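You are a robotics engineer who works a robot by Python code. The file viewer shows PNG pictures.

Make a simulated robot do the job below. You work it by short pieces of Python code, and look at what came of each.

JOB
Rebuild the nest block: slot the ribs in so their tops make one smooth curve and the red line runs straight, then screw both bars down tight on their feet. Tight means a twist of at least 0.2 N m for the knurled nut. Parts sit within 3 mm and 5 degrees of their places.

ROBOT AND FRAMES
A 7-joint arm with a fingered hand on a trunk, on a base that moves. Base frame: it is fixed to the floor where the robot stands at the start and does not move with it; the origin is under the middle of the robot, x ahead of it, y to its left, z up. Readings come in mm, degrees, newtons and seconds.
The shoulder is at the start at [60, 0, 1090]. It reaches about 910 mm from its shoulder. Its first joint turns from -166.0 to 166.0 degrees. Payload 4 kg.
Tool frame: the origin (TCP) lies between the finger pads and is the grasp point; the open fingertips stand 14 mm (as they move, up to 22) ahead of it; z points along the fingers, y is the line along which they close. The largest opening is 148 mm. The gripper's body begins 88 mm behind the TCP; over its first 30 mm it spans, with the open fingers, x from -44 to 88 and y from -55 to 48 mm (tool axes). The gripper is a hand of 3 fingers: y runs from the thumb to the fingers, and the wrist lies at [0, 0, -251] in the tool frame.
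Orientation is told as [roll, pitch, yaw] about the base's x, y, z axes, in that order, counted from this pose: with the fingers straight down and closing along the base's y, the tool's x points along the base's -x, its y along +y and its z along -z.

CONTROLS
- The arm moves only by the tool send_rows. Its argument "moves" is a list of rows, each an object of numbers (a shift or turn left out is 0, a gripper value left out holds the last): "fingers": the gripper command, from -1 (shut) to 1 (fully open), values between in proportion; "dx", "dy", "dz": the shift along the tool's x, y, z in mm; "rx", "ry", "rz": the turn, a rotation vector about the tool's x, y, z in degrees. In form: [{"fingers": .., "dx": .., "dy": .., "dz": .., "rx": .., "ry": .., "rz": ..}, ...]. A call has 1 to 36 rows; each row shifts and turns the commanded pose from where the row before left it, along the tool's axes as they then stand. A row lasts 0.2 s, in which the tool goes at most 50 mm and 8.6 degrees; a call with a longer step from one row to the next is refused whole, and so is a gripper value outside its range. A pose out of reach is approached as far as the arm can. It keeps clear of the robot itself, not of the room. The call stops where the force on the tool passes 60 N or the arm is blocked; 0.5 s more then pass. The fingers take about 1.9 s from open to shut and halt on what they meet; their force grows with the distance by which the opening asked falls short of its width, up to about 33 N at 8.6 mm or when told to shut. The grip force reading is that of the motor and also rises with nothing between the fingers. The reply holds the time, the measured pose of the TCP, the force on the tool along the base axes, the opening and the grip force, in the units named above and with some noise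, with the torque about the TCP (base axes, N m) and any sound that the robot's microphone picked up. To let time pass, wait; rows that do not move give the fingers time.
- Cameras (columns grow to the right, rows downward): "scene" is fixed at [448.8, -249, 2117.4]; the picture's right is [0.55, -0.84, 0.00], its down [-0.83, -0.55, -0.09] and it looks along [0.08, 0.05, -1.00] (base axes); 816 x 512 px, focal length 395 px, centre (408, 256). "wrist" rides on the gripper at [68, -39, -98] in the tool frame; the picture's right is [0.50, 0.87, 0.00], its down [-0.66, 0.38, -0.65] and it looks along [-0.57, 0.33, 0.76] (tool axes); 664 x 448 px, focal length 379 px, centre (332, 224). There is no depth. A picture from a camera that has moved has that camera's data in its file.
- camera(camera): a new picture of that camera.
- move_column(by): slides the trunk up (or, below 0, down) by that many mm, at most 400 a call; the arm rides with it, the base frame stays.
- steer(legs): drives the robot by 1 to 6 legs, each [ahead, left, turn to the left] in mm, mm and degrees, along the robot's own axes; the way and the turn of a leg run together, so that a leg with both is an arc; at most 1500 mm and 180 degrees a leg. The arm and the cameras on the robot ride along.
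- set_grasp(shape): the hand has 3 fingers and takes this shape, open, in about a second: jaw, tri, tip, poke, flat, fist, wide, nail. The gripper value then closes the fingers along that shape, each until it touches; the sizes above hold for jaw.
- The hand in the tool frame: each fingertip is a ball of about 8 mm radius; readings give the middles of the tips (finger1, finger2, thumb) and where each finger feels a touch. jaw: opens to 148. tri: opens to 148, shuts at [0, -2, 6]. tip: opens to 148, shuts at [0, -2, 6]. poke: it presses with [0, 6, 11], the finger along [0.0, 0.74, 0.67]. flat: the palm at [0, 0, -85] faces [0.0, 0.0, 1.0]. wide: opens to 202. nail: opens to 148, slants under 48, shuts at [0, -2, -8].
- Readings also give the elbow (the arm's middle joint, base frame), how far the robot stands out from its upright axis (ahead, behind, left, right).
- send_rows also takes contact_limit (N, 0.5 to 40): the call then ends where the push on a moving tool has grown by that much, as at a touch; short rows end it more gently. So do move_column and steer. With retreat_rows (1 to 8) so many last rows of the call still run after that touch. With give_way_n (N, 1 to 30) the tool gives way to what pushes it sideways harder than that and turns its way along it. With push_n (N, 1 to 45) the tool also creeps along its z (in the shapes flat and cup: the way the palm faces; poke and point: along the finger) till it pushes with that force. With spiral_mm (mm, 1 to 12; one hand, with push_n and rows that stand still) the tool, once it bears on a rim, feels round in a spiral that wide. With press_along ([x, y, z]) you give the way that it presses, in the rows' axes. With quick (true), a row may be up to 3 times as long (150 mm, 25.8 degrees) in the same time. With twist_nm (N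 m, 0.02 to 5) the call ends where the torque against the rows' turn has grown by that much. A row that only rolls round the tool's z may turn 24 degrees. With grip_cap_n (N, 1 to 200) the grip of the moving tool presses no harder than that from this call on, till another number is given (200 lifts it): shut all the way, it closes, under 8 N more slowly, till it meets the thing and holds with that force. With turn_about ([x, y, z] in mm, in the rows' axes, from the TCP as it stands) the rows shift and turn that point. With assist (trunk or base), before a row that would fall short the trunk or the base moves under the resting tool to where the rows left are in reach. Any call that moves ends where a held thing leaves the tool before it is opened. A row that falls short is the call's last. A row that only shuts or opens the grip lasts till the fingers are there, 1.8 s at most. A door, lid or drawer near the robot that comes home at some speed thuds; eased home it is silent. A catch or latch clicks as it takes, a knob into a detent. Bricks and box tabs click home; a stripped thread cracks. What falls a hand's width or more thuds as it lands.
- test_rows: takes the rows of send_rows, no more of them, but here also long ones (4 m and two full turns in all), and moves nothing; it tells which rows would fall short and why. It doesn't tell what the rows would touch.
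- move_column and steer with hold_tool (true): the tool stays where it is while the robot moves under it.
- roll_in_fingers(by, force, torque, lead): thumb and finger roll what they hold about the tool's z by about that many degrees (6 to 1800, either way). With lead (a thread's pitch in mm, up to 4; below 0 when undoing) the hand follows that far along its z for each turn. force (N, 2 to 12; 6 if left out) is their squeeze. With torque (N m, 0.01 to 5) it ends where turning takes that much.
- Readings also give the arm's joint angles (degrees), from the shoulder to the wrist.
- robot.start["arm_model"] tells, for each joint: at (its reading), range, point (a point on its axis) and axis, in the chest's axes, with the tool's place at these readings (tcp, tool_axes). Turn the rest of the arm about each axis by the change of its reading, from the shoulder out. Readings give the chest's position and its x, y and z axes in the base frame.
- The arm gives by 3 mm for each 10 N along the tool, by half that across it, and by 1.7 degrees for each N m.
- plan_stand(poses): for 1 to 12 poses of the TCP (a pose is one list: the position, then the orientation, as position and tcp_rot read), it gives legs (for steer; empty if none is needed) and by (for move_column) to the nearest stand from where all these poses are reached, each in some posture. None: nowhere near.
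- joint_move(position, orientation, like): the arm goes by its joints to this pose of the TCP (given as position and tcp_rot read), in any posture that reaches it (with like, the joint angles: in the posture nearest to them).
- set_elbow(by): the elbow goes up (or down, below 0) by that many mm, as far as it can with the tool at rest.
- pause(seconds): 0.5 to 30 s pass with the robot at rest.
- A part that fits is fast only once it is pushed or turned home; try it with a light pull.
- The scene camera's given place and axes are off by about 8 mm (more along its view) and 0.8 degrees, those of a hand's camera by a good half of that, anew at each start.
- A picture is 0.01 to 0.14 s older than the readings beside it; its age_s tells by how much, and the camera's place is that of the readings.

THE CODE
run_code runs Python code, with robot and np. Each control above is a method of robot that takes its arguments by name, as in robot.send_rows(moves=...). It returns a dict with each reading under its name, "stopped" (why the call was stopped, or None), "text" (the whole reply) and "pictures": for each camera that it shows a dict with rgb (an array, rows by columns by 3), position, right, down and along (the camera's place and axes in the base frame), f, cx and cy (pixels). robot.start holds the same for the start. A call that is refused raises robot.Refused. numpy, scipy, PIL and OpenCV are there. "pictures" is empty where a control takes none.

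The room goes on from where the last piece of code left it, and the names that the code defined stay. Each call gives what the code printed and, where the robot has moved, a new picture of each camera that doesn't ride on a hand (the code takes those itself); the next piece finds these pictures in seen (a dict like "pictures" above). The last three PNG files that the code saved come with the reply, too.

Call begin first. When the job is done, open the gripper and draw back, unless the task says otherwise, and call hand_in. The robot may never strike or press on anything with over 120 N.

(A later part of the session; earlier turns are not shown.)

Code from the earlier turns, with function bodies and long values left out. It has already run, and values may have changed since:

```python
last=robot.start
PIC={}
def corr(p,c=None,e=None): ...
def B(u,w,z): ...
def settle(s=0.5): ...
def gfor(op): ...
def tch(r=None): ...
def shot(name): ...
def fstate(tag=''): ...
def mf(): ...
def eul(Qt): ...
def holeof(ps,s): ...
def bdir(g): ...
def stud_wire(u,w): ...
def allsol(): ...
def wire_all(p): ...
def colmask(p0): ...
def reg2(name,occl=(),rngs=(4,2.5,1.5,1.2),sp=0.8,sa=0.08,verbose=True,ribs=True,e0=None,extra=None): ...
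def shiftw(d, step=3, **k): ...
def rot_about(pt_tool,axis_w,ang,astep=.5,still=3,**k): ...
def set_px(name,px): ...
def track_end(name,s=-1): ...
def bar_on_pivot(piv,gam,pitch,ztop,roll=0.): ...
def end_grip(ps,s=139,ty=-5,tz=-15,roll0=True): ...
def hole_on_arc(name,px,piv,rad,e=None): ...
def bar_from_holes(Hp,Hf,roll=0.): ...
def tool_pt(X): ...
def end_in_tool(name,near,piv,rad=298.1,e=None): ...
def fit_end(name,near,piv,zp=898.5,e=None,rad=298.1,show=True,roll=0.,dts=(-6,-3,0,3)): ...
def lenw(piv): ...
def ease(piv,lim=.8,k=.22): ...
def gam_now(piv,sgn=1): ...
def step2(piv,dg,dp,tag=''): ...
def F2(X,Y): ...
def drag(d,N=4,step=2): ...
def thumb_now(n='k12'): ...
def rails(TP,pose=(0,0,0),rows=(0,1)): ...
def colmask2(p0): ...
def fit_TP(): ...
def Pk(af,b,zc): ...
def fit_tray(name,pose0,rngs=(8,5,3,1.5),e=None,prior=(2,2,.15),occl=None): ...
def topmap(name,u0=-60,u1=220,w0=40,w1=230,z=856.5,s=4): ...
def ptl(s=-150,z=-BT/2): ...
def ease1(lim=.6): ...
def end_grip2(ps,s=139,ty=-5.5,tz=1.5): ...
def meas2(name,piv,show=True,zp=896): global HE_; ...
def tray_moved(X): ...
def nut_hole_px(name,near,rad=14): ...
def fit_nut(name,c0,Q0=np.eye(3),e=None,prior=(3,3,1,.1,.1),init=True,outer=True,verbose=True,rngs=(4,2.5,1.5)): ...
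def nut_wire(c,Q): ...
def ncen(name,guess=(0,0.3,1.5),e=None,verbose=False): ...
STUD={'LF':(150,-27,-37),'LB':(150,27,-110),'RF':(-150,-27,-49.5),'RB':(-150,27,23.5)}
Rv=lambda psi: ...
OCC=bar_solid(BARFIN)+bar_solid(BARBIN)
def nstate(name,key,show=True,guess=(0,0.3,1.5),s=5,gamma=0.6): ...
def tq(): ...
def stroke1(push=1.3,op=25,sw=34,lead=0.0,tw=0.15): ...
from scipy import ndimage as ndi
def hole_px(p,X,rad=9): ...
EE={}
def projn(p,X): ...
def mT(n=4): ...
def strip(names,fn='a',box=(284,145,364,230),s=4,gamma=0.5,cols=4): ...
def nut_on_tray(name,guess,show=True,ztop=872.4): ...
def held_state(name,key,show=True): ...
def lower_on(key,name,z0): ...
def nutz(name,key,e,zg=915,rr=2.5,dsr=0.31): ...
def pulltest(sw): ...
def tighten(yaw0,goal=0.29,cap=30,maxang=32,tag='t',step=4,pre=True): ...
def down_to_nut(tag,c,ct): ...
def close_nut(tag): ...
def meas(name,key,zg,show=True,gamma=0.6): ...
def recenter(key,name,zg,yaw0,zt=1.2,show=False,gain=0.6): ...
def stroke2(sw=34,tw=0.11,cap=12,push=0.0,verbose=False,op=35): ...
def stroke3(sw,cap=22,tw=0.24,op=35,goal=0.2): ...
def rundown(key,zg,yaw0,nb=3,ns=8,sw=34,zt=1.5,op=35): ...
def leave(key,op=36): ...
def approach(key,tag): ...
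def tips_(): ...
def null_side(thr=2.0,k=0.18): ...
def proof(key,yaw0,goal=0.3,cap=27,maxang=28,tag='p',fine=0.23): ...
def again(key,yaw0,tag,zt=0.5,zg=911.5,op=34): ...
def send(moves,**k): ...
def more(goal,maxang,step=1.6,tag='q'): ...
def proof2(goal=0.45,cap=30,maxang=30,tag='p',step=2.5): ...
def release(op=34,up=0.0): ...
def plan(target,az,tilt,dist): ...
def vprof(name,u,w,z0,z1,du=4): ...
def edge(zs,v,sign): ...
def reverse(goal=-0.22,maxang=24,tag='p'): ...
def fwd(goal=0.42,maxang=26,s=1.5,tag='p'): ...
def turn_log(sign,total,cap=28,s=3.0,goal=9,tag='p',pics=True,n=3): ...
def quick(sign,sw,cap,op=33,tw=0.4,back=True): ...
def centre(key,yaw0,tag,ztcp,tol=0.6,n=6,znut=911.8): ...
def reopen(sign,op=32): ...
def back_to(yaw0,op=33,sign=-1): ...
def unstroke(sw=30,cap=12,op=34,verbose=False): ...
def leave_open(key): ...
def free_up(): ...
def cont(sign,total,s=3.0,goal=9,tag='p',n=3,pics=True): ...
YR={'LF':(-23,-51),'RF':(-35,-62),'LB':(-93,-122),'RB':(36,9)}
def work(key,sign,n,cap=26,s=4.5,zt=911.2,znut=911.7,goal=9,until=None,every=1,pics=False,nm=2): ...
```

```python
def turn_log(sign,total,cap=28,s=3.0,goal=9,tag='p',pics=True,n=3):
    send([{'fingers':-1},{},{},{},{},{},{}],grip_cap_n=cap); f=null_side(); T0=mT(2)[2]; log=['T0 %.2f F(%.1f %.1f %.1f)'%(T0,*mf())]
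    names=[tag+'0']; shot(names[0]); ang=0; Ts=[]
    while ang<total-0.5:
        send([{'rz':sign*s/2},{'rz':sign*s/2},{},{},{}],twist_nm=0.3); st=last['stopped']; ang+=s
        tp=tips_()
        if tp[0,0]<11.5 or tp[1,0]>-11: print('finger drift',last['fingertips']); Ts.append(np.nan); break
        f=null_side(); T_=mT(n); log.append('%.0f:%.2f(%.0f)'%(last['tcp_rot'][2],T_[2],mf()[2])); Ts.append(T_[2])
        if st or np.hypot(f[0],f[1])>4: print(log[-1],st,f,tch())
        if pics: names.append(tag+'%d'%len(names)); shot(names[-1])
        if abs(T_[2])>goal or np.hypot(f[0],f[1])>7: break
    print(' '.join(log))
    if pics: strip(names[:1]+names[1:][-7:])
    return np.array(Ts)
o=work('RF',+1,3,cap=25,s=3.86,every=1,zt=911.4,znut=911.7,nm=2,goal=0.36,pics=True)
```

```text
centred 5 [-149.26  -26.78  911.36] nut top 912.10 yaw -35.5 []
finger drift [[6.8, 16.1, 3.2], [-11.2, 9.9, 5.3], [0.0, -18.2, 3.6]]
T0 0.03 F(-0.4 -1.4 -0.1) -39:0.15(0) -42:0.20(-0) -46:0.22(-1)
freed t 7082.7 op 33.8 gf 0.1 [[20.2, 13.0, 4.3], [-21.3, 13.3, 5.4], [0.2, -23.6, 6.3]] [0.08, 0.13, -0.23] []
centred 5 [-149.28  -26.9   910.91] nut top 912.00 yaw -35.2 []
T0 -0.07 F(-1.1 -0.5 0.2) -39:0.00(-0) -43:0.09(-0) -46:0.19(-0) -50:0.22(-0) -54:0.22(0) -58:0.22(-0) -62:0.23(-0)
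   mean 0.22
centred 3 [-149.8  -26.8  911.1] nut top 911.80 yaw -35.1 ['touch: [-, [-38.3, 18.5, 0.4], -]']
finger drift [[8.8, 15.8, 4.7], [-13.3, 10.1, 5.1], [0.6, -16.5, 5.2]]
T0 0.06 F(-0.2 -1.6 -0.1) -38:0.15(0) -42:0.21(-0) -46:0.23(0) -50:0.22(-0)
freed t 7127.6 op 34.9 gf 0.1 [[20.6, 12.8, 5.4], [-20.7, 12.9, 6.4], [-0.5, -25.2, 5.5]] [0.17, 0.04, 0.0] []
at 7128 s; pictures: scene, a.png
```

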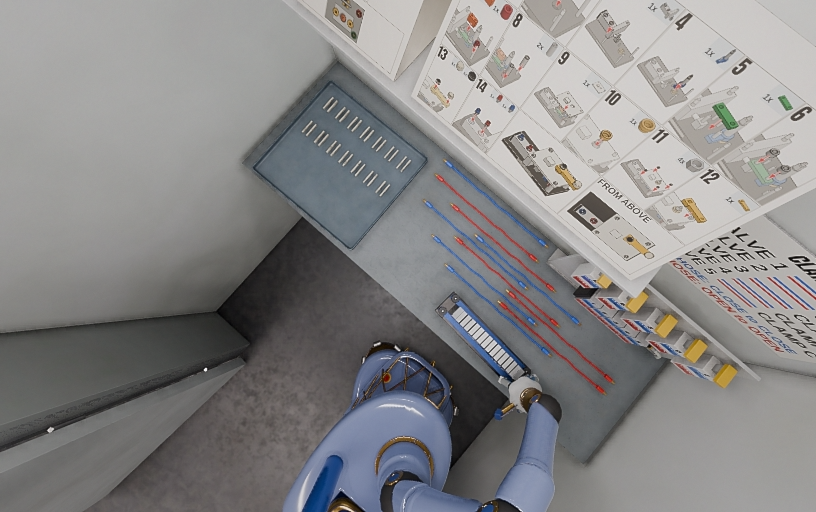

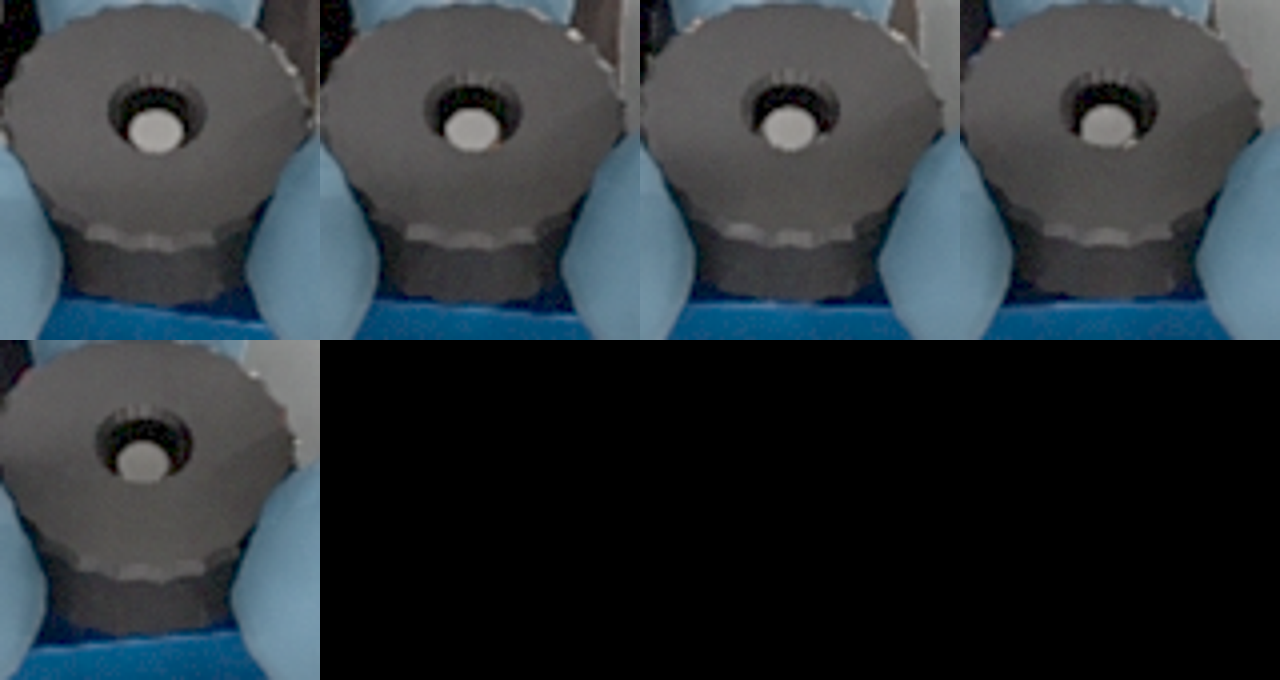

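```python
def pick_grip(key,sign,cap,tries=(0,5,10,-3,14),thr=-0.015):
    y0=YR[key][0] if sign>0 else YR[key][1]
    for j,o_ in enumerate(tries):
        dy=(last['tcp_rot'][2]-(y0-sign*o_)+180)%360-180
        if abs(dy)>0.8:
            k=max(1,int(abs(dy)/7)+1); send([{'rz':dy/k}]*k+[{},{}])
        send([{'fingers':-1},{},{},{},{},{},{}],grip_cap_n=cap); f=null_side(); T0=mT(3)[2]
        print('  grip at %.0f T0 %.2f'%(last['tcp_rot'][2],T0),np.round(mf(),1))
        if sign*T0<thr or j==len(tries)-1: return T0
        send([{'fingers':gfor(33)},{},{},{}])
def hard(key,sign=1,cap=27,zt=911.2,znut=911.7,goal=0.38,s=3.5,pics=False,cen=True):
    y0,y1=YR[key] if sign>0 else YR[key][::-1]
    if cen: centre(key,y0,'c1',zt,znut=znut,tol=0.55)
    pick_grip(key,sign,cap)
    tot=abs((last['tcp_rot'][2]-y1+180)%360-180); k=max(1,round(tot/s))
    Ts=cont(sign,tot,s=tot/k,goal=goal,n=2,pics=pics)
    if np.isnan(Ts).any(): free_up(); return Ts
    if abs(Ts[-1])>goal: settle(1.0); print('held %.2f'%mT(3)[2])
    ease=min(9,max(2,abs(Ts[-1])*22))
    send([{'rz':-sign*ease/3}]*3+[{}]); send([{'fingers':gfor(34)},{},{},{}])
    if np.linalg.norm(mf())>3: fstate('open, loaded'); free_up()
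    return Ts
for i in range(3):
    Ts=hard('RF',pics=(i==2))
    if np.nanmax(Ts)>0.38: break
```

```text
centred 5 [-149.88  -26.89  911.47] nut top 911.90 yaw -34.9 []
  grip at -35 T0 -0.03 [-2.2  1.9  0.3]
-38:-0.01 -42:0.06 -45:0.15 -48:0.18 -52:0.23 -55:0.20 -58:0.23 -62:0.18
centred 5 [-149.36  -26.72  911.62] nut top 911.70 yaw -35.1 []
  grip at -35 T0 0.03 [-0.8 -0.7  0.1]
  grip at -40 T0 0.10 [-0.7  0.7  0.1]
  grip at -45 T0 0.01 [ 2.   1.3 -0.2]
  grip at -32 T0 0.01 [-1.2 -0.2 -0.3]
  grip at -49 T0 -0.06 [-1.2 -2.6  0.1]
-52:0.00 -55:0.03 -58:0.14 -61:0.18
centred 1 [-149.72  -27.03  911.41] nut top 911.90 yaw -35.0 []
  grip at -35 T0 0.02 [-1.3 -0.9 -0.1]
  grip at -40 T0 0.03 [-0.3 -1.8 -0.4]
  grip at -45 T0 0.05 [ 1.2 -0.2  0.2]
  grip at -32 T0 -0.03 [-0.8 -0.7 -0.2]
-35:0.04 -38:0.17 -41:0.25 -45:0.23 -48:0.28 -52:0.27 -55:0.24 -58:0.29 -62:0.17
at 7255 s; pictures: scene, a.png
```

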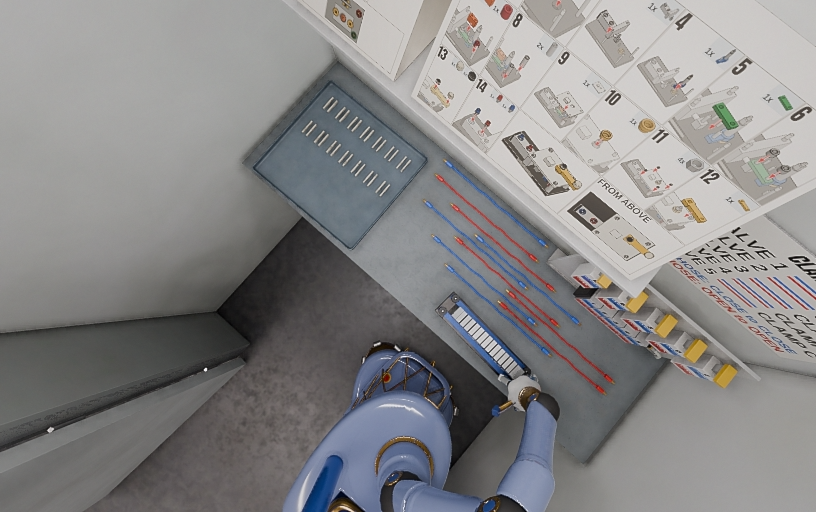

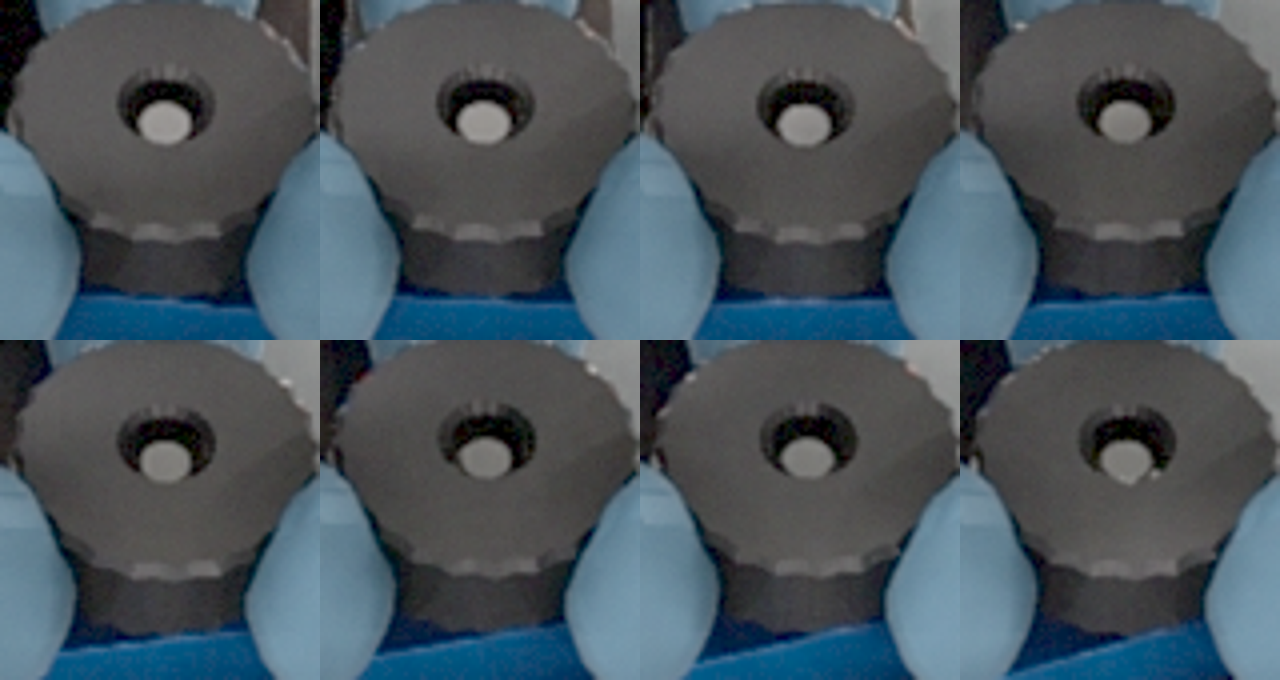

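```python
for i in range(3):
    Ts=hard('RF',cap=28,pics=True)
    if np.nanmax(Ts)>0.38: break
```

```text
centred 3 [-150.19  -26.82  910.97] nut top 911.80 yaw -35.2 []
  grip at -35 T0 0.07 [ 0.4 -2.6  0.2]
  grip at -40 T0 0.07 [-0.9  1.  -1.4]
  grip at -45 T0 0.02 [-1.8 -1.7 -0.1]
  grip at -32 T0 0.01 [-0.   0.4  0. ]
  grip at -49 T0 -0.14 [-1.3  0.7  0.2]
-52:-0.08 -55:0.04 -58:0.10 -61:0.27
centred 1 [-149.77  -27.35  911.6 ] nut top 911.80 yaw -35.1 []
  grip at -35 T0 0.03 [ 0.1  0.1 -0.2]
  grip at -40 T0 0.06 [ 0.4 -1.3  0. ]
  grip at -45 T0 -0.00 [-1.9  1.  -0.1]
  grip at -32 T0 -0.01 [ 0.1  0.6 -0.1]
  grip at -49 T0 -0.05 [-0.5  2.4 -0.2]
-52:0.03 -55:0.01 -58:0.14 -62:0.20
centred 3 [-149.68  -26.75  911.56] nut top 911.80 yaw -34.8 []
  grip at -35 T0 0.03 [-0.6 -0.1  0.1]
  grip at -40 T0 0.10 [-1.1 -1.9 -0.1]
  grip at -45 T0 0.11 [-1.1  0.3 -0.4]
  grip at -32 T0 -0.02 [-2.2 -2.3 -0.4]
-35:0.04 -38:0.20 -42:0.22 -45:0.24 -48:0.27 -51:0.32 -55:0.28 -58:0.27 -62:0.21
at 7393 s; pictures: scene, a.png
```

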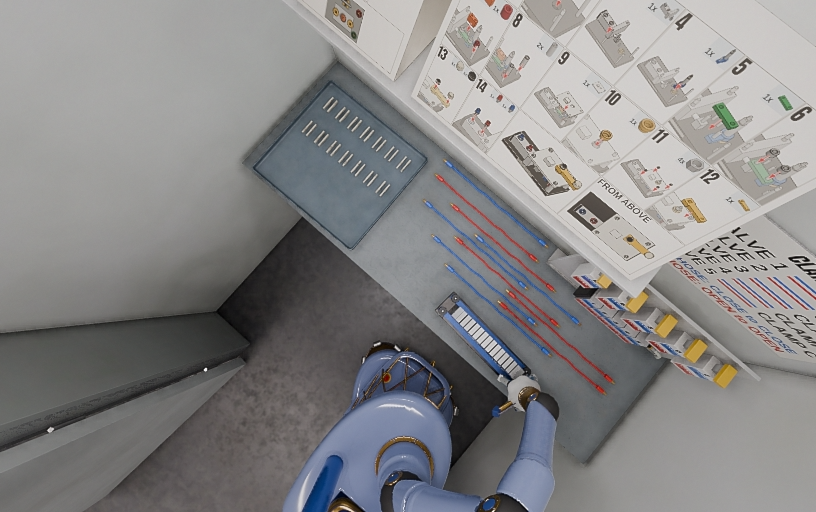

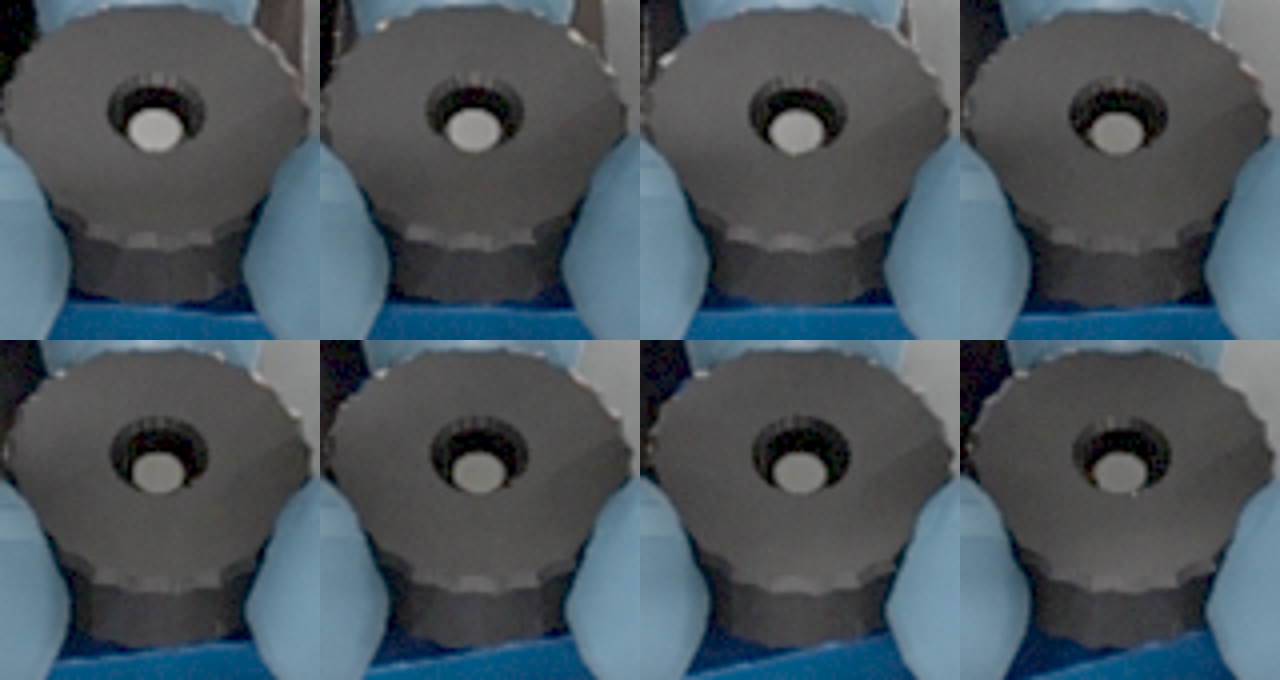

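```python
def hard(key,sign=1,cap=28,zt=911.2,znut=911.7,goal=0.38,s=3.5,pics=False,cen=True,tries=(-3,2,8,14,19),ext=6):
    y0,y1=YR[key] if sign>0 else YR[key][::-1]
    if cen: centre(key,y0,'c1',zt,znut=znut,tol=0.55)
    pick_grip(key,sign,cap,tries=tries)
    tot=abs((last['tcp_rot'][2]-y1+180)%360-180)+ext; k=max(1,round(tot/s))
    Ts=cont(sign,tot,s=tot/k,goal=goal,n=2,pics=pics)
    if np.isnan(Ts).any(): free_up(); return Ts
    if abs(Ts[-1])>goal: settle(1.0); print('held %.2f'%mT(3)[2])
    over=-sign*((last['tcp_rot'][2]-y1+180)%360-180)
    ease=min(9,max(2,abs(Ts[-1])*22,over))
    send([{'rz':-sign*ease/3}]*3+[{}]); send([{'fingers':gfor(34)},{},{},{}])
    if np.linalg.norm(mf())>3: fstate('open, loaded'); free_up()
    return Ts
for i in range(2):
    Ts=hard('RF',cap=28,pics=True)
    if np.nanmax(Ts)>0.38: break
```

```text
centred 1 [-149.8   -26.78  911.24] nut top 911.90 yaw -35.0 []
  grip at -32 T0 0.02 [-0.7 -2.   0.4]
  grip at -37 T0 0.01 [-0.  -0.2 -0.2]
  grip at -43 T0 0.03 [-0.4  0.3  0. ]
  grip at -49 T0 -0.06 [-2.2 -0.1 -0.1]
-53:0.02 -56:0.14 -60:0.25 -63:0.24 -67:0.23
centred 1 [-149.7   -26.87  911.72] nut top 911.70 yaw -35.0 []
  grip at -32 T0 -0.09 [-2.4 -0.3 -0.1]
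-36:0.00 -39:0.12 -42:0.25 -46:0.28 -49:0.27 -53:0.27 -56:0.26 -60:0.32 -63:0.23 -67:0.23
at 7476 s; pictures: scene, a.png
```

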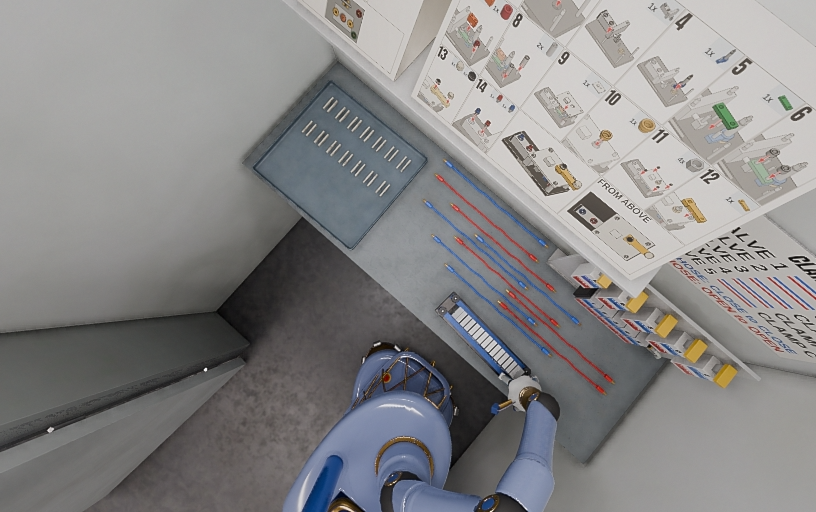

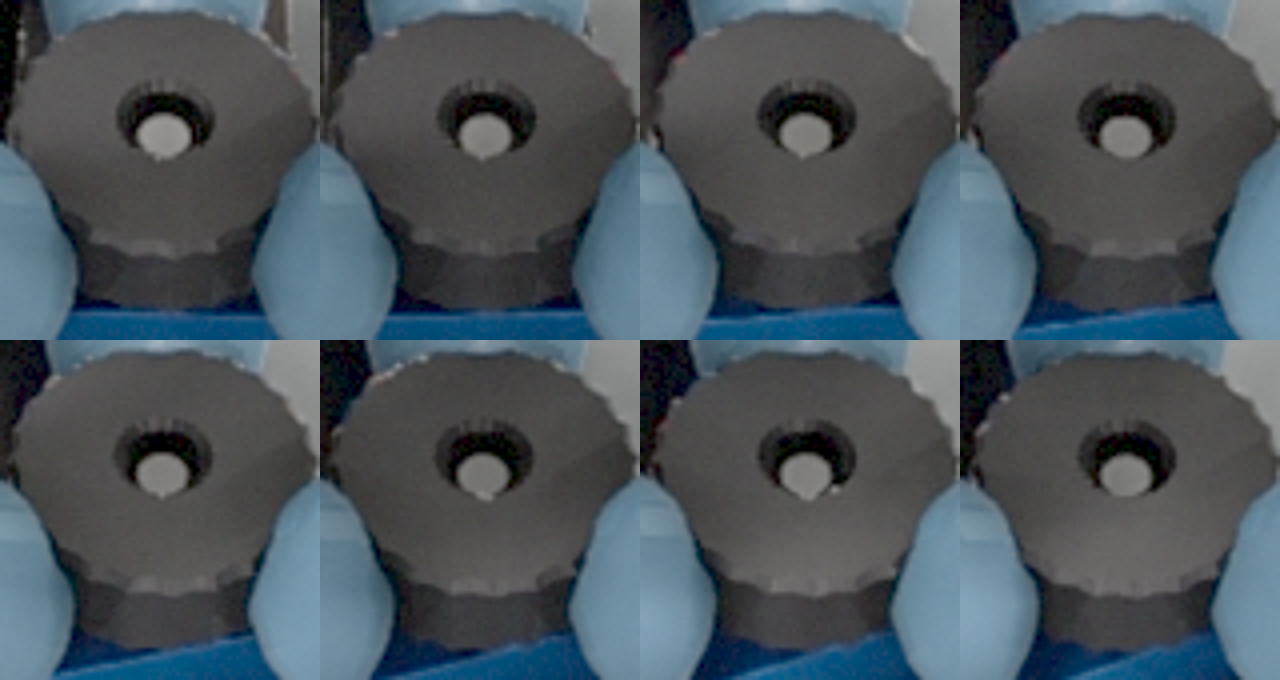

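```python
for i in range(3):
    Ts=hard('RF',cap=29,pics=True,zt=911.0)
    if np.nanmax(Ts)>0.38: break
```

```text
centred 3 [-149.91  -26.47  910.86] nut top 911.90 yaw -35.1 []
  grip at -32 T0 -0.02 [-0.6  0.4 -0.6]
-35:0.10 -39:0.21 -42:0.28 -46:0.35 -49:0.43
held 0.40
at 7501 s; pictures: scene, a.png
```

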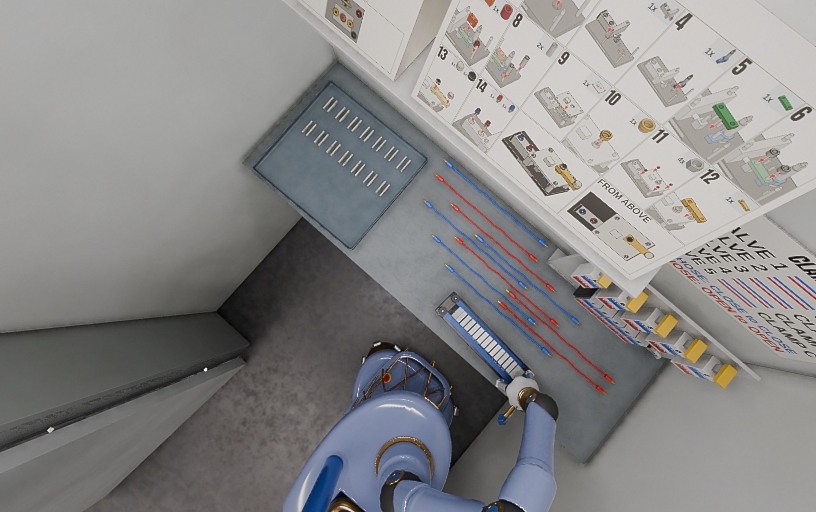

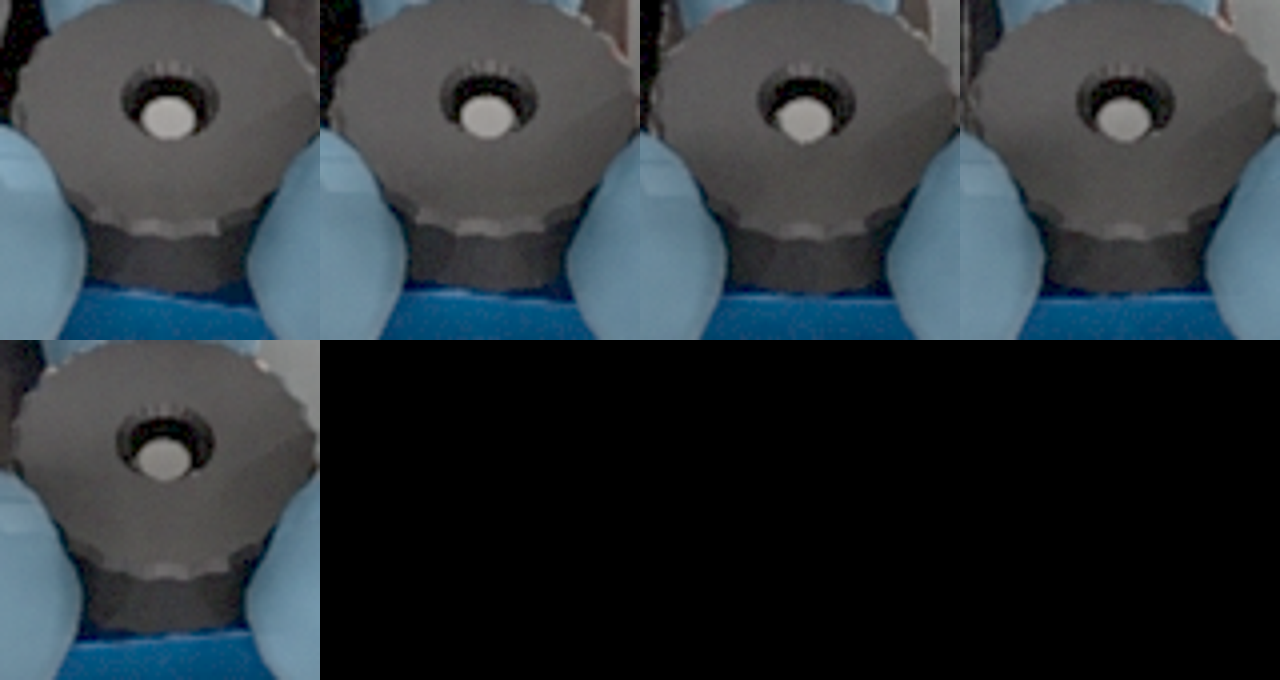

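```python
Ts=hard('RF',cap=29,pics=False,zt=911.0,s=3,goal=0.37)
leave_open('RF')
approach('LF','l')
Ts=hard('LF',cap=29,pics=True,zt=911.0,znut=911.8,s=3,goal=0.37,tries=(-1,4,9,14,19))
```

```text
centred 4 [-149.93  -26.57  910.59] nut top 911.90 yaw -35.1 []
  grip at -32 T0 -0.01 [-1.2  0.7  0.2]
  grip at -37 T0 -0.08 [-1.8 -0.3  0.1]
-40:-0.04 -43:0.08 -46:0.23 -49:0.27 -52:0.28 -55:0.28 -58:0.30 -61:0.30 -64:0.27 -67:0.26
mid t 7552.9 op 34.9 gf 0.1 [[22.2, 12.8, 6.2], [-21.0, 11.8, 6.1], [0.2, -24.9, 6.1]] [0.18, -0.05, 0.0] []
None
up t 7554.5 op 34.9 gf 0.1 [[22.2, 12.8, 6.2], [-21.0, 11.8, 6.1], [0.2, -24.9, 6.1]] [-0.15, -0.05, 0.16] []
t 7560.6 pos [455.1, -368.7, 1037.1] rot [0.4, -0.1, -37.0] F [-0.5, 1.1, 0.4] T [0.02, -0.05, 0.0] open 34.9 gf 0.0 stop None
t 7561.7 pos [454.0, -371.7, 1000.6] rot [-0.4, 0.2, -37.0] F [0.7, -0.3, -0.2] T [0.02, 0.0, 0.01] open 34.9 gf 0.1 stop None
[ 148.53  -26.98 1000.4 ]
[149.   -27.98 961.68]
[150.31 -27.71 930.97]
None
 t 7571.2 op 34.9 gf 0.0 [[20.7, 13.1, 5.5], [-21.0, 11.8, 6.1], [0.2, -24.9, 6.1]] [-0.12, -0.05, -0.25] []
centred 2 [150.29 -27.38 911.6 ] nut top 912.10 yaw -23.0 []
  grip at -22 T0 0.01 [-1.2  0.4  0.1]
  grip at -27 T0 0.03 [-0.8  0.2 -0.4]
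  grip at -32 T0 -0.06 [-3.5  0.5  0.6]
finger drift [[9.0, 12.1, 4.8], [-15.1, 9.8, 5.4], [-0.1, -17.7, 5.0]]
-35:0.13
freed t 7595.6 op 33.0 gf 0.1 [[21.3, 12.9, 6.3], [-20.9, 12.3, 6.3], [0.6, -24.7, 5.9]] [-0.15, 0.17, 0.1] []
at 7596 s; pictures: scene, a.png
```

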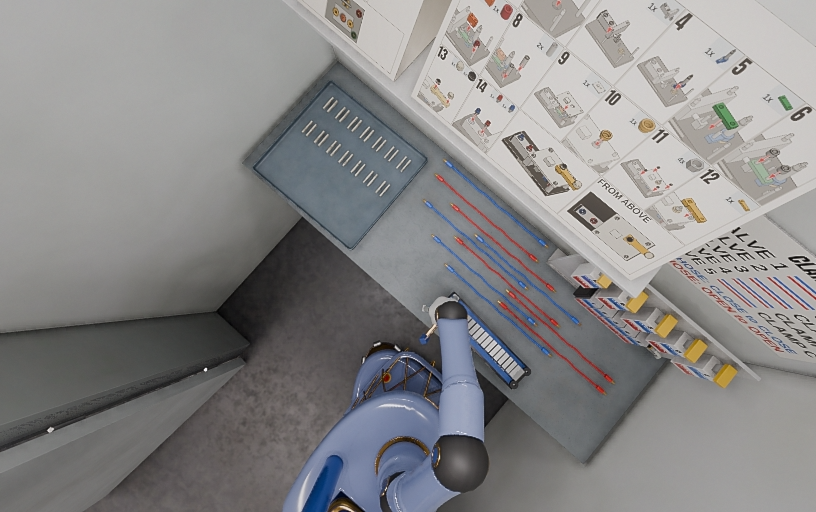

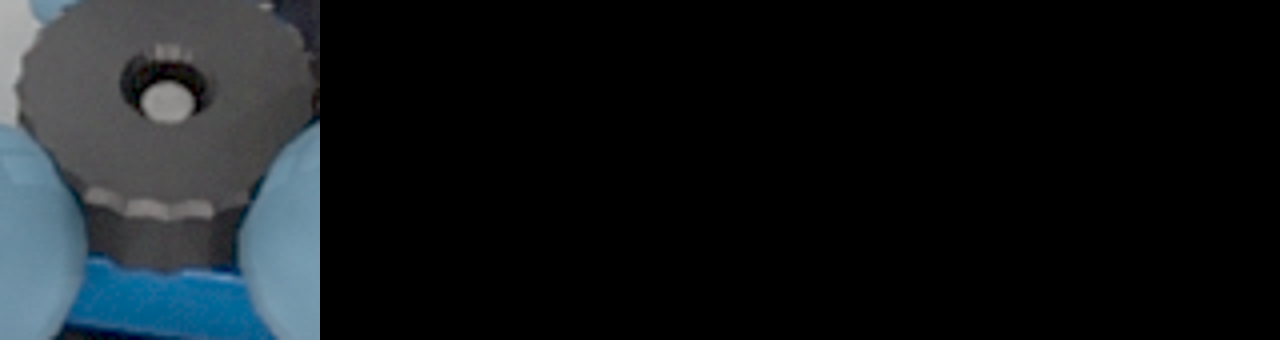

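```python
Ts=hard('LF',cap=28,pics=True,zt=911.0,znut=911.8,s=3,goal=0.37,tries=(-1,9,4,14,19))
```

```text
centred 5 [150.12 -27.84 911.65] nut top 912.10 yaw -22.7 []
  grip at -23 T0 0.04 [ 0.1 -0.2 -0.4]
  grip at -32 T0 0.16 [-0.5 -2.3  0.4]
  grip at -27 T0 0.05 [-0.8 -1.2  0. ]
  grip at -37 T0 -0.09 [-2.7  2.6  0.1]
-39:0.01 -42:0.10 -46:-0.03 -48:0.04 -51:0.15 -54:0.18 -56:0.23
at 7652 s; pictures: scene, a.png
```

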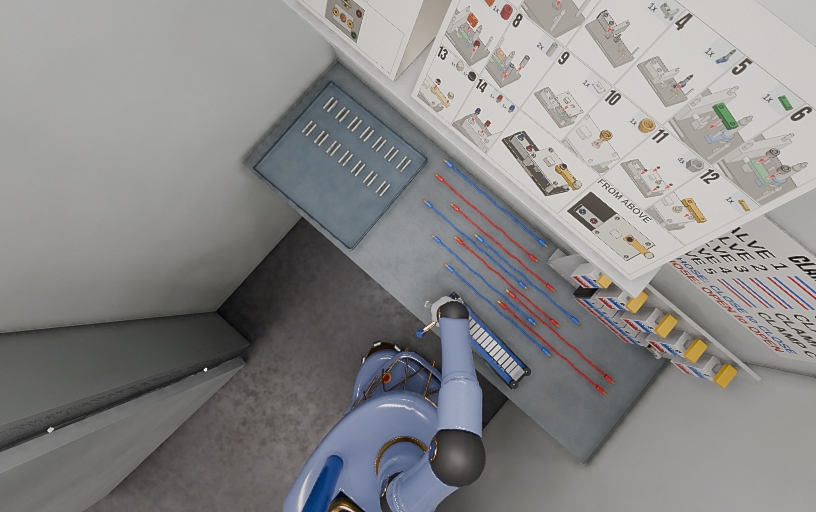

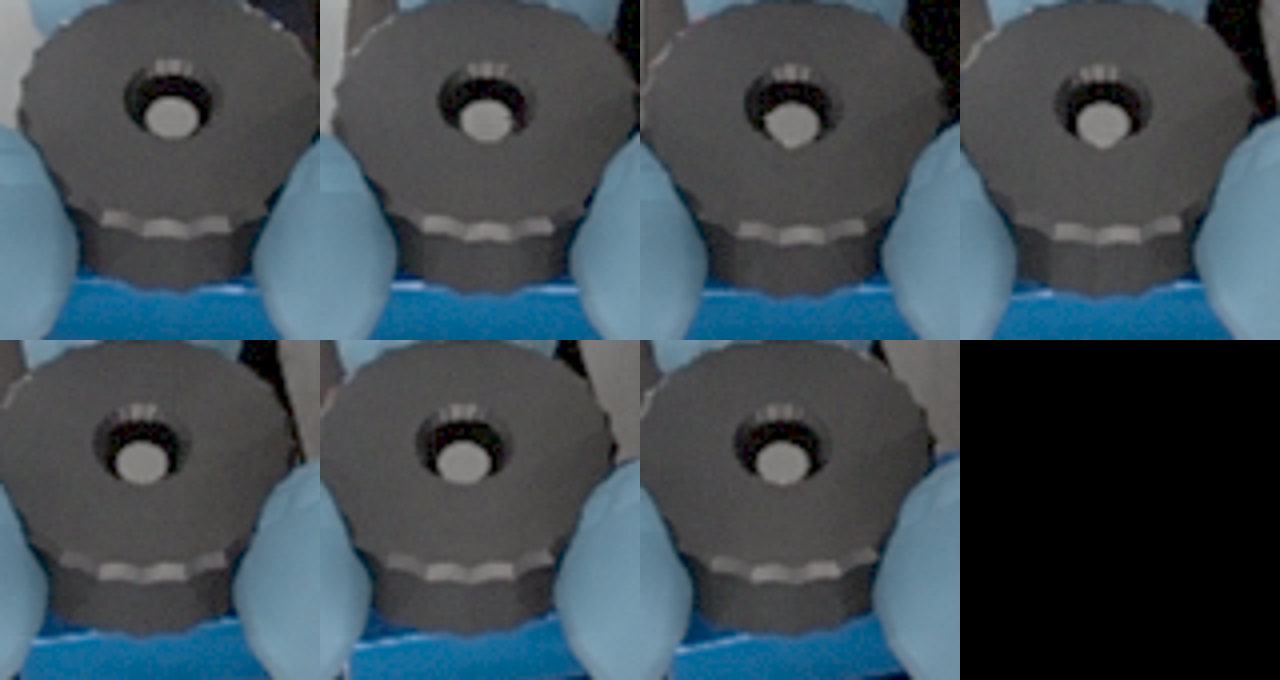

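```python
Ts=hard('LF',cap=27,pics=True,zt=911.0,znut=911.8,s=3,goal=0.37,tries=(0,))
```

```text
centred 2 [149.91 -26.87 910.69] nut top 912.10 yaw -22.7 []
  grip at -23 T0 0.00 [-0.7 -1.2  0.2]
-26:0.06 -29:0.17 -32:0.36 -34:0.54
held 0.02
open, loaded t 7674.2 op 36.3 gf 0.1 [[21.1, 13.6, 5.7], [-31.6, 17.0, 7.8], [-0.3, -25.6, 6.0]] [-9.62, -7.69, 5.33] []
freed t 7676.4 op 33.5 gf 0.1 [[20.7, 12.1, 6.3], [-20.8, 11.6, 4.6], [0.4, -24.0, 5.1]] [0.01, -0.08, 0.12] []
at 7676 s; pictures: scene, a.png
```

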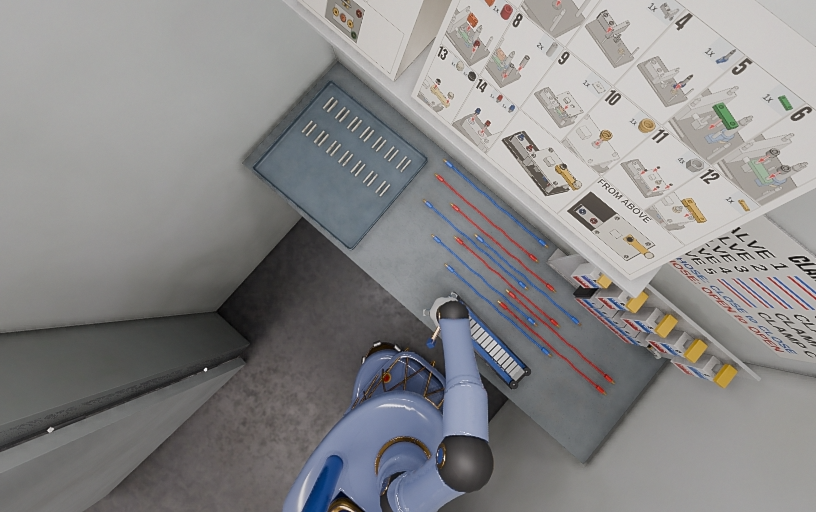

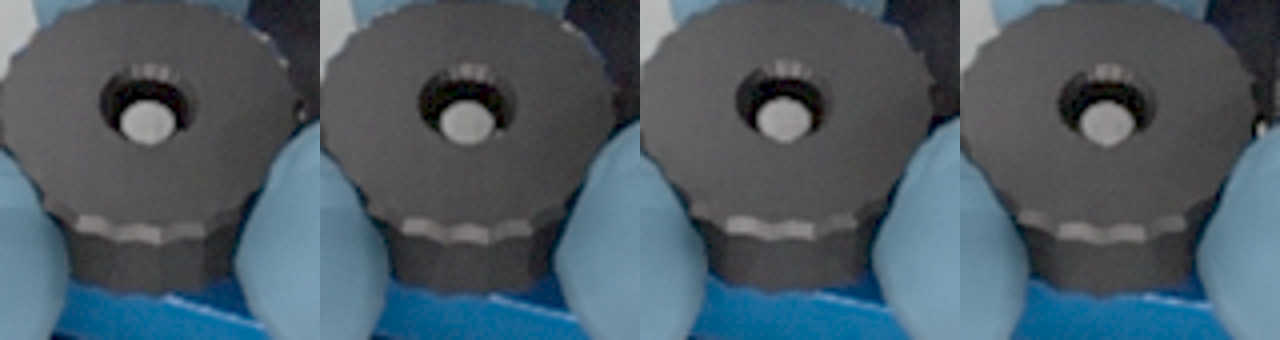

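```python
def hard(key,sign=1,cap=28,zt=911.0,znut=911.7,goal=0.38,s=3.0,pics=True,cen=True,tries=(-3,2,8,14,19),ext=6):
    y0,y1=YR[key] if sign>0 else YR[key][::-1]
    if cen: centre(key,y0,'c1',zt,znut=znut,tol=0.5)
    pick_grip(key,sign,cap,tries=tries)
    tot=abs((last['tcp_rot'][2]-y1+180)%360-180)+ext; k=max(1,round(tot/s))
    Ts=cont(sign,tot,s=tot/k,goal=goal,n=2,pics=pics)
    if np.isnan(Ts).any(): free_up(); return Ts
    over=-sign*((last['tcp_rot'][2]-y1+180)%360-180)
    ease=min(9,max(2,abs(Ts[-1])*22,over))
    send([{'rz':-sign*ease/3}]*3+[{}])
    tp=tips_()
    if tp[0,0]<11.5 or tp[1,0]>-11: print('late drift'); free_up(); return Ts
    send([{'fingers':gfor(34)},{},{},{}])
    if np.linalg.norm(mf())>3: fstate('open, loaded'); free_up()
    return Ts
leave_open('LF')
approach('RF','r')
Ts=hard('RF',zt=910.8)
```

```text
mid t 7678.4 op 35.1 gf 0.1 [[22.3, 12.9, 6.2], [-20.3, 11.8, 6.5], [0.2, -24.4, 5.7]] [-0.11, 0.16, -0.37] []
None
up t 7680.0 op 35.1 gf 0.0 [[22.3, 12.9, 6.2], [-20.3, 11.8, 6.5], [0.2, -24.4, 5.7]] [0.25, 0.3, 0.22] []
t 7686.2 pos [387.2, -660.9, 1040.8] rot [0.4, 0.3, -49.5] F [-0.7, 0.3, -0.7] T [0.0, 0.01, -0.02] open 35.1 gf 0.0 stop None
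t 7687.2 pos [385.0, -664.2, 1002.9] rot [-0.3, 0.0, -49.6] F [0.4, 0.4, -0.2] T [0.04, -0.01, 0.0] open 35.1 gf 0.1 stop None
[-151.52  -28.88 1003.12]
[-151.19  -26.48  967.8 ]
[-150.32  -27.63  926.74]
None
 t 7696.9 op 35.1 gf 0.1 [[22.3, 12.9, 6.2], [-20.3, 11.8, 6.5], [0.2, -24.4, 5.7]] [-0.05, 0.11, -0.1] []
centred 5 [-149.34  -26.98  910.71] nut top 911.90 yaw -34.9 []
  grip at -32 T0 -0.04 [-0.9 -0.2  0.2]
-35:0.04 -38:0.10 -40:0.23 -44:0.31 -46:0.37 -49:0.41
at 7722 s; pictures: scene, a.png
```

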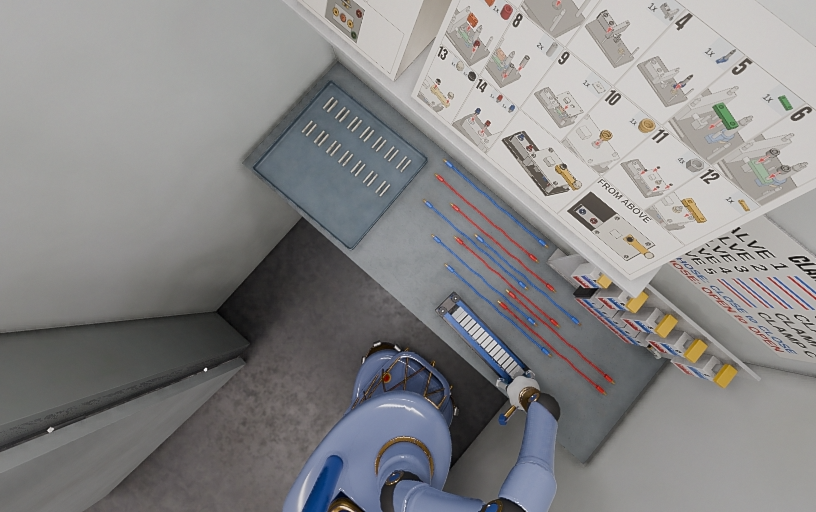

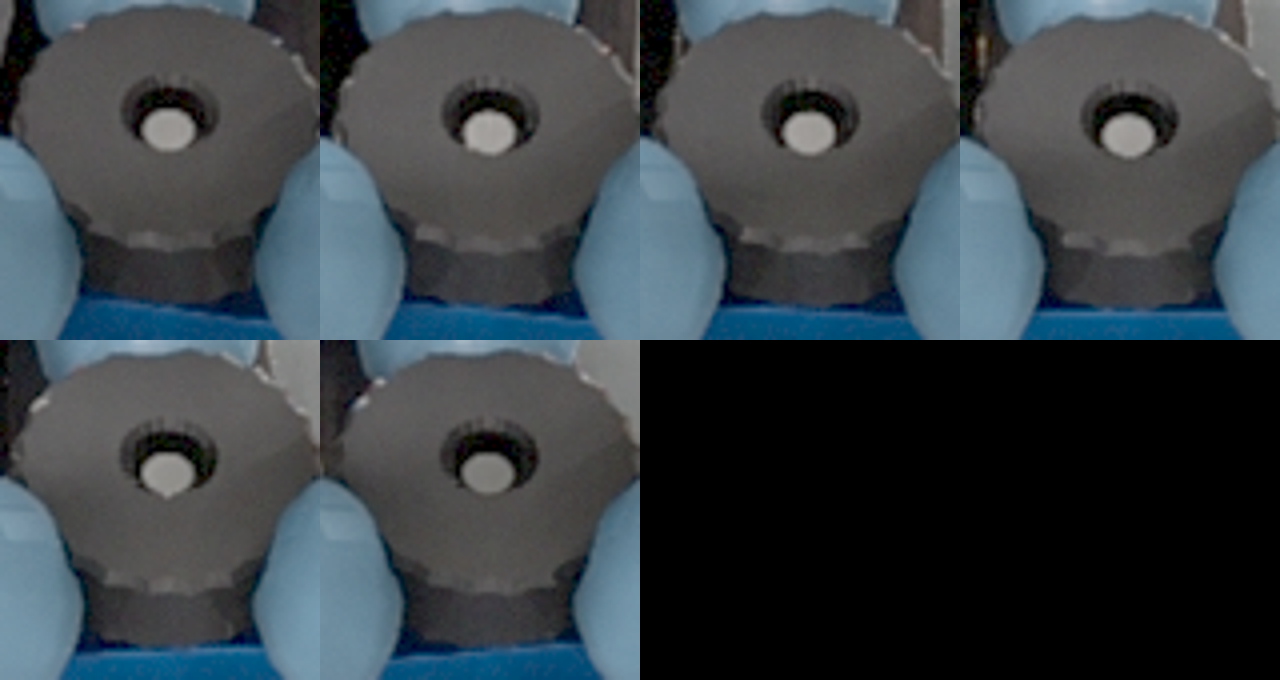

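```python
def phase(key,name,zt=911.6,show=False):
    u,w,_=STUD[key]
    e,m=reg2(name,occl=OCC,rngs=(7,4,2.5,1.5,1.2),verbose=False); EE[name]=e
    z,ds,_,s=nutz(name,key,e,zt,rr=1.5,dsr=0.91)
    pc=corr(PIC[name],None,e)
    g=ndi.gaussian_filter(np.log(np.asarray(pc['rgb'],float).mean(2)+12),0.4)
    c=B(u,w,z); v=c-np.asarray(pc['position']); a0=np.arctan2(v[1],v[0]); side=np.array([-np.sin(a0),np.cos(a0),0]); c=c+ds*side
    a=a0+np.pi+np.radians(np.arange(-54,54,1.)); D=np.stack([np.cos(a),np.sin(a),0*a],1)
    prof=0
    for dz in np.arange(-2.5,-7.6,-0.5):
        q=projn(pc,c+12.2*D+np.array([0,0,dz])); prof=prof+ndi.map_coordinates(g,[q[:,1],q[:,0]],order=1)
    prof=prof/11; prof=prof-ndi.uniform_filter1d(prof,18,mode='nearest')
    F=(prof*np.hanning(len(a))*np.exp(-20j*a)).sum()
    ph=np.degrees(-np.angle(F)/20)%18
    print('  knurl phase %.1f amp %.2f ds %.2f z %.1f'%(ph,abs(F),ds,z))
    return ph
def ph_at(key,y0,zt=911.0):
    centre(key,y0,'c1',zt,znut=911.8,tol=0.7); p=[phase(key,'c1')]
    shot('c2'); p.append(phase(key,'c2')); return p
ph_at('RF',-35)
Ts=hard('RF',zt=910.8,cen=False)
ph_at('RF',-35)
```

```text
centred 0 [-149.58  -27.48  911.25] nut top 911.60 yaw -35.1 []
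  knurl phase 3.7 amp 1.09 ds 0.00 z 911.6
  knurl phase 4.1 amp 1.05 ds 0.00 z 911.6
  grip at -32 T0 -0.07 [-0.8  0.9 -0.2]
-35:-0.06 -38:0.01 -41:0.14 -43:0.21 -46:0.30 -49:0.33 -52:0.36 -55:0.42
centred 2 [-149.66  -26.82  911.19] nut top 911.80 yaw -35.2 []
  knurl phase 11.0 amp 0.86 ds -0.15 z 911.8
  knurl phase 10.9 amp 0.87 ds -0.15 z 911.8
at 7751 s; pictures: scene, a.png
```

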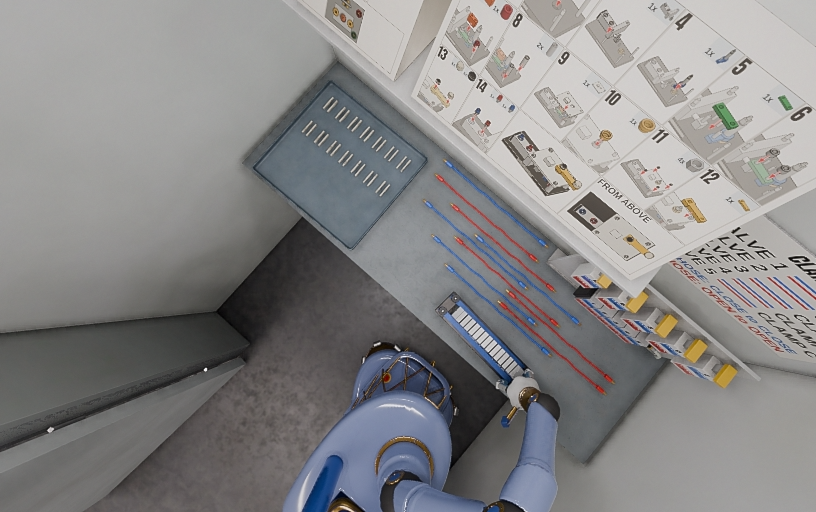

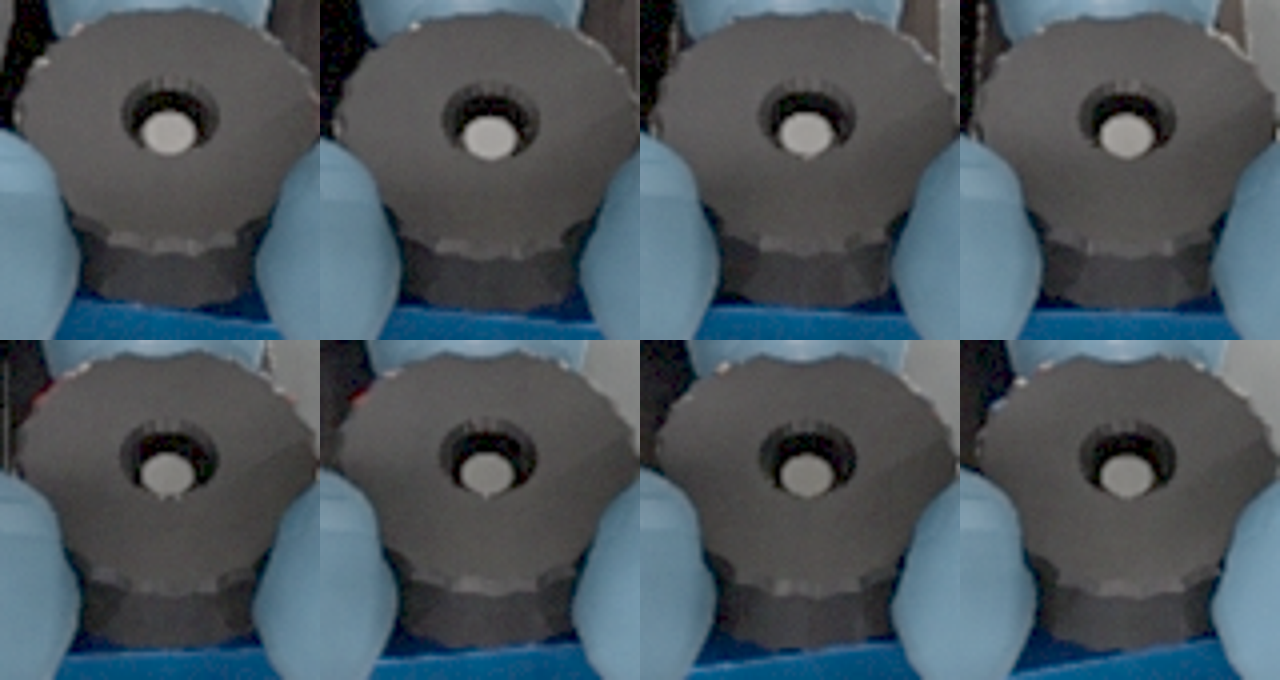

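```python
for i in range(3):
    Ts=hard('RF',zt=910.8,cen=False,goal=0.46,cap=29)
    ph_at('RF',-35,910.8)
    if np.nanmax(Ts)>0.46: break
```

```text
grip at -32 T0 0.10 [ 0.3 -1.   0.3]
  grip at -37 T0 0.00 [-2.2  1.2  0.3]
  grip at -43 T0 -0.09 [-0.6  0.4 -1.6]
-46:-0.05 -49:0.08 -52:0.17 -55:0.28 -58:0.35 -61:0.40 -64:0.41 -67:0.44
centred 0 [-150.09  -27.5   910.54] nut top 911.80 yaw -34.9 []
  knurl phase 17.9 amp 1.00 ds -0.15 z 911.8
  knurl phase 17.6 amp 1.03 ds -0.15 z 911.8
  grip at -32 T0 0.02 [-1.1  0.3 -0.2]
  grip at -37 T0 0.04 [-1.8 -1.  -0.4]
  grip at -43 T0 0.17 [-1.6  0.  -2.6]
  grip at -49 T0 -0.13 [-0.3  0.  -0. ]
-52:-0.16 -55:-0.03 -58:0.11 -61:0.27 -64:0.29 -67:0.34
centred 2 [-149.89  -26.66  911.  ] nut top 911.80 yaw -34.8 []
  knurl phase 13.9 amp 1.15 ds -0.30 z 911.8
  knurl phase 14.3 amp 1.09 ds -0.30 z 911.7
  grip at -32 T0 -0.00 [-1.1 -0.8 -0.4]
  grip at -37 T0 -0.01 [-0.6 -1.5 -0.2]
  grip at -43 T0 0.05 [-1.  -0.4 -0. ]
  grip at -49 T0 -0.08 [-0.5  2.9  0.3]
-52:0.00 -55:0.07 -58:0.07 -61:0.12 -64:0.21 -67:0.33
centred 3 [-150.03  -27.24  910.6 ] nut top 911.90 yaw -35.2 ['touch: [-, [-38.2, 18.7, 0.2], -]']
  knurl phase 14.6 amp 1.31 ds -0.30 z 911.9
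  knurl phase 14.6 amp 1.30 ds -0.30 z 911.9
at 7881 s; pictures: scene, a.png
```

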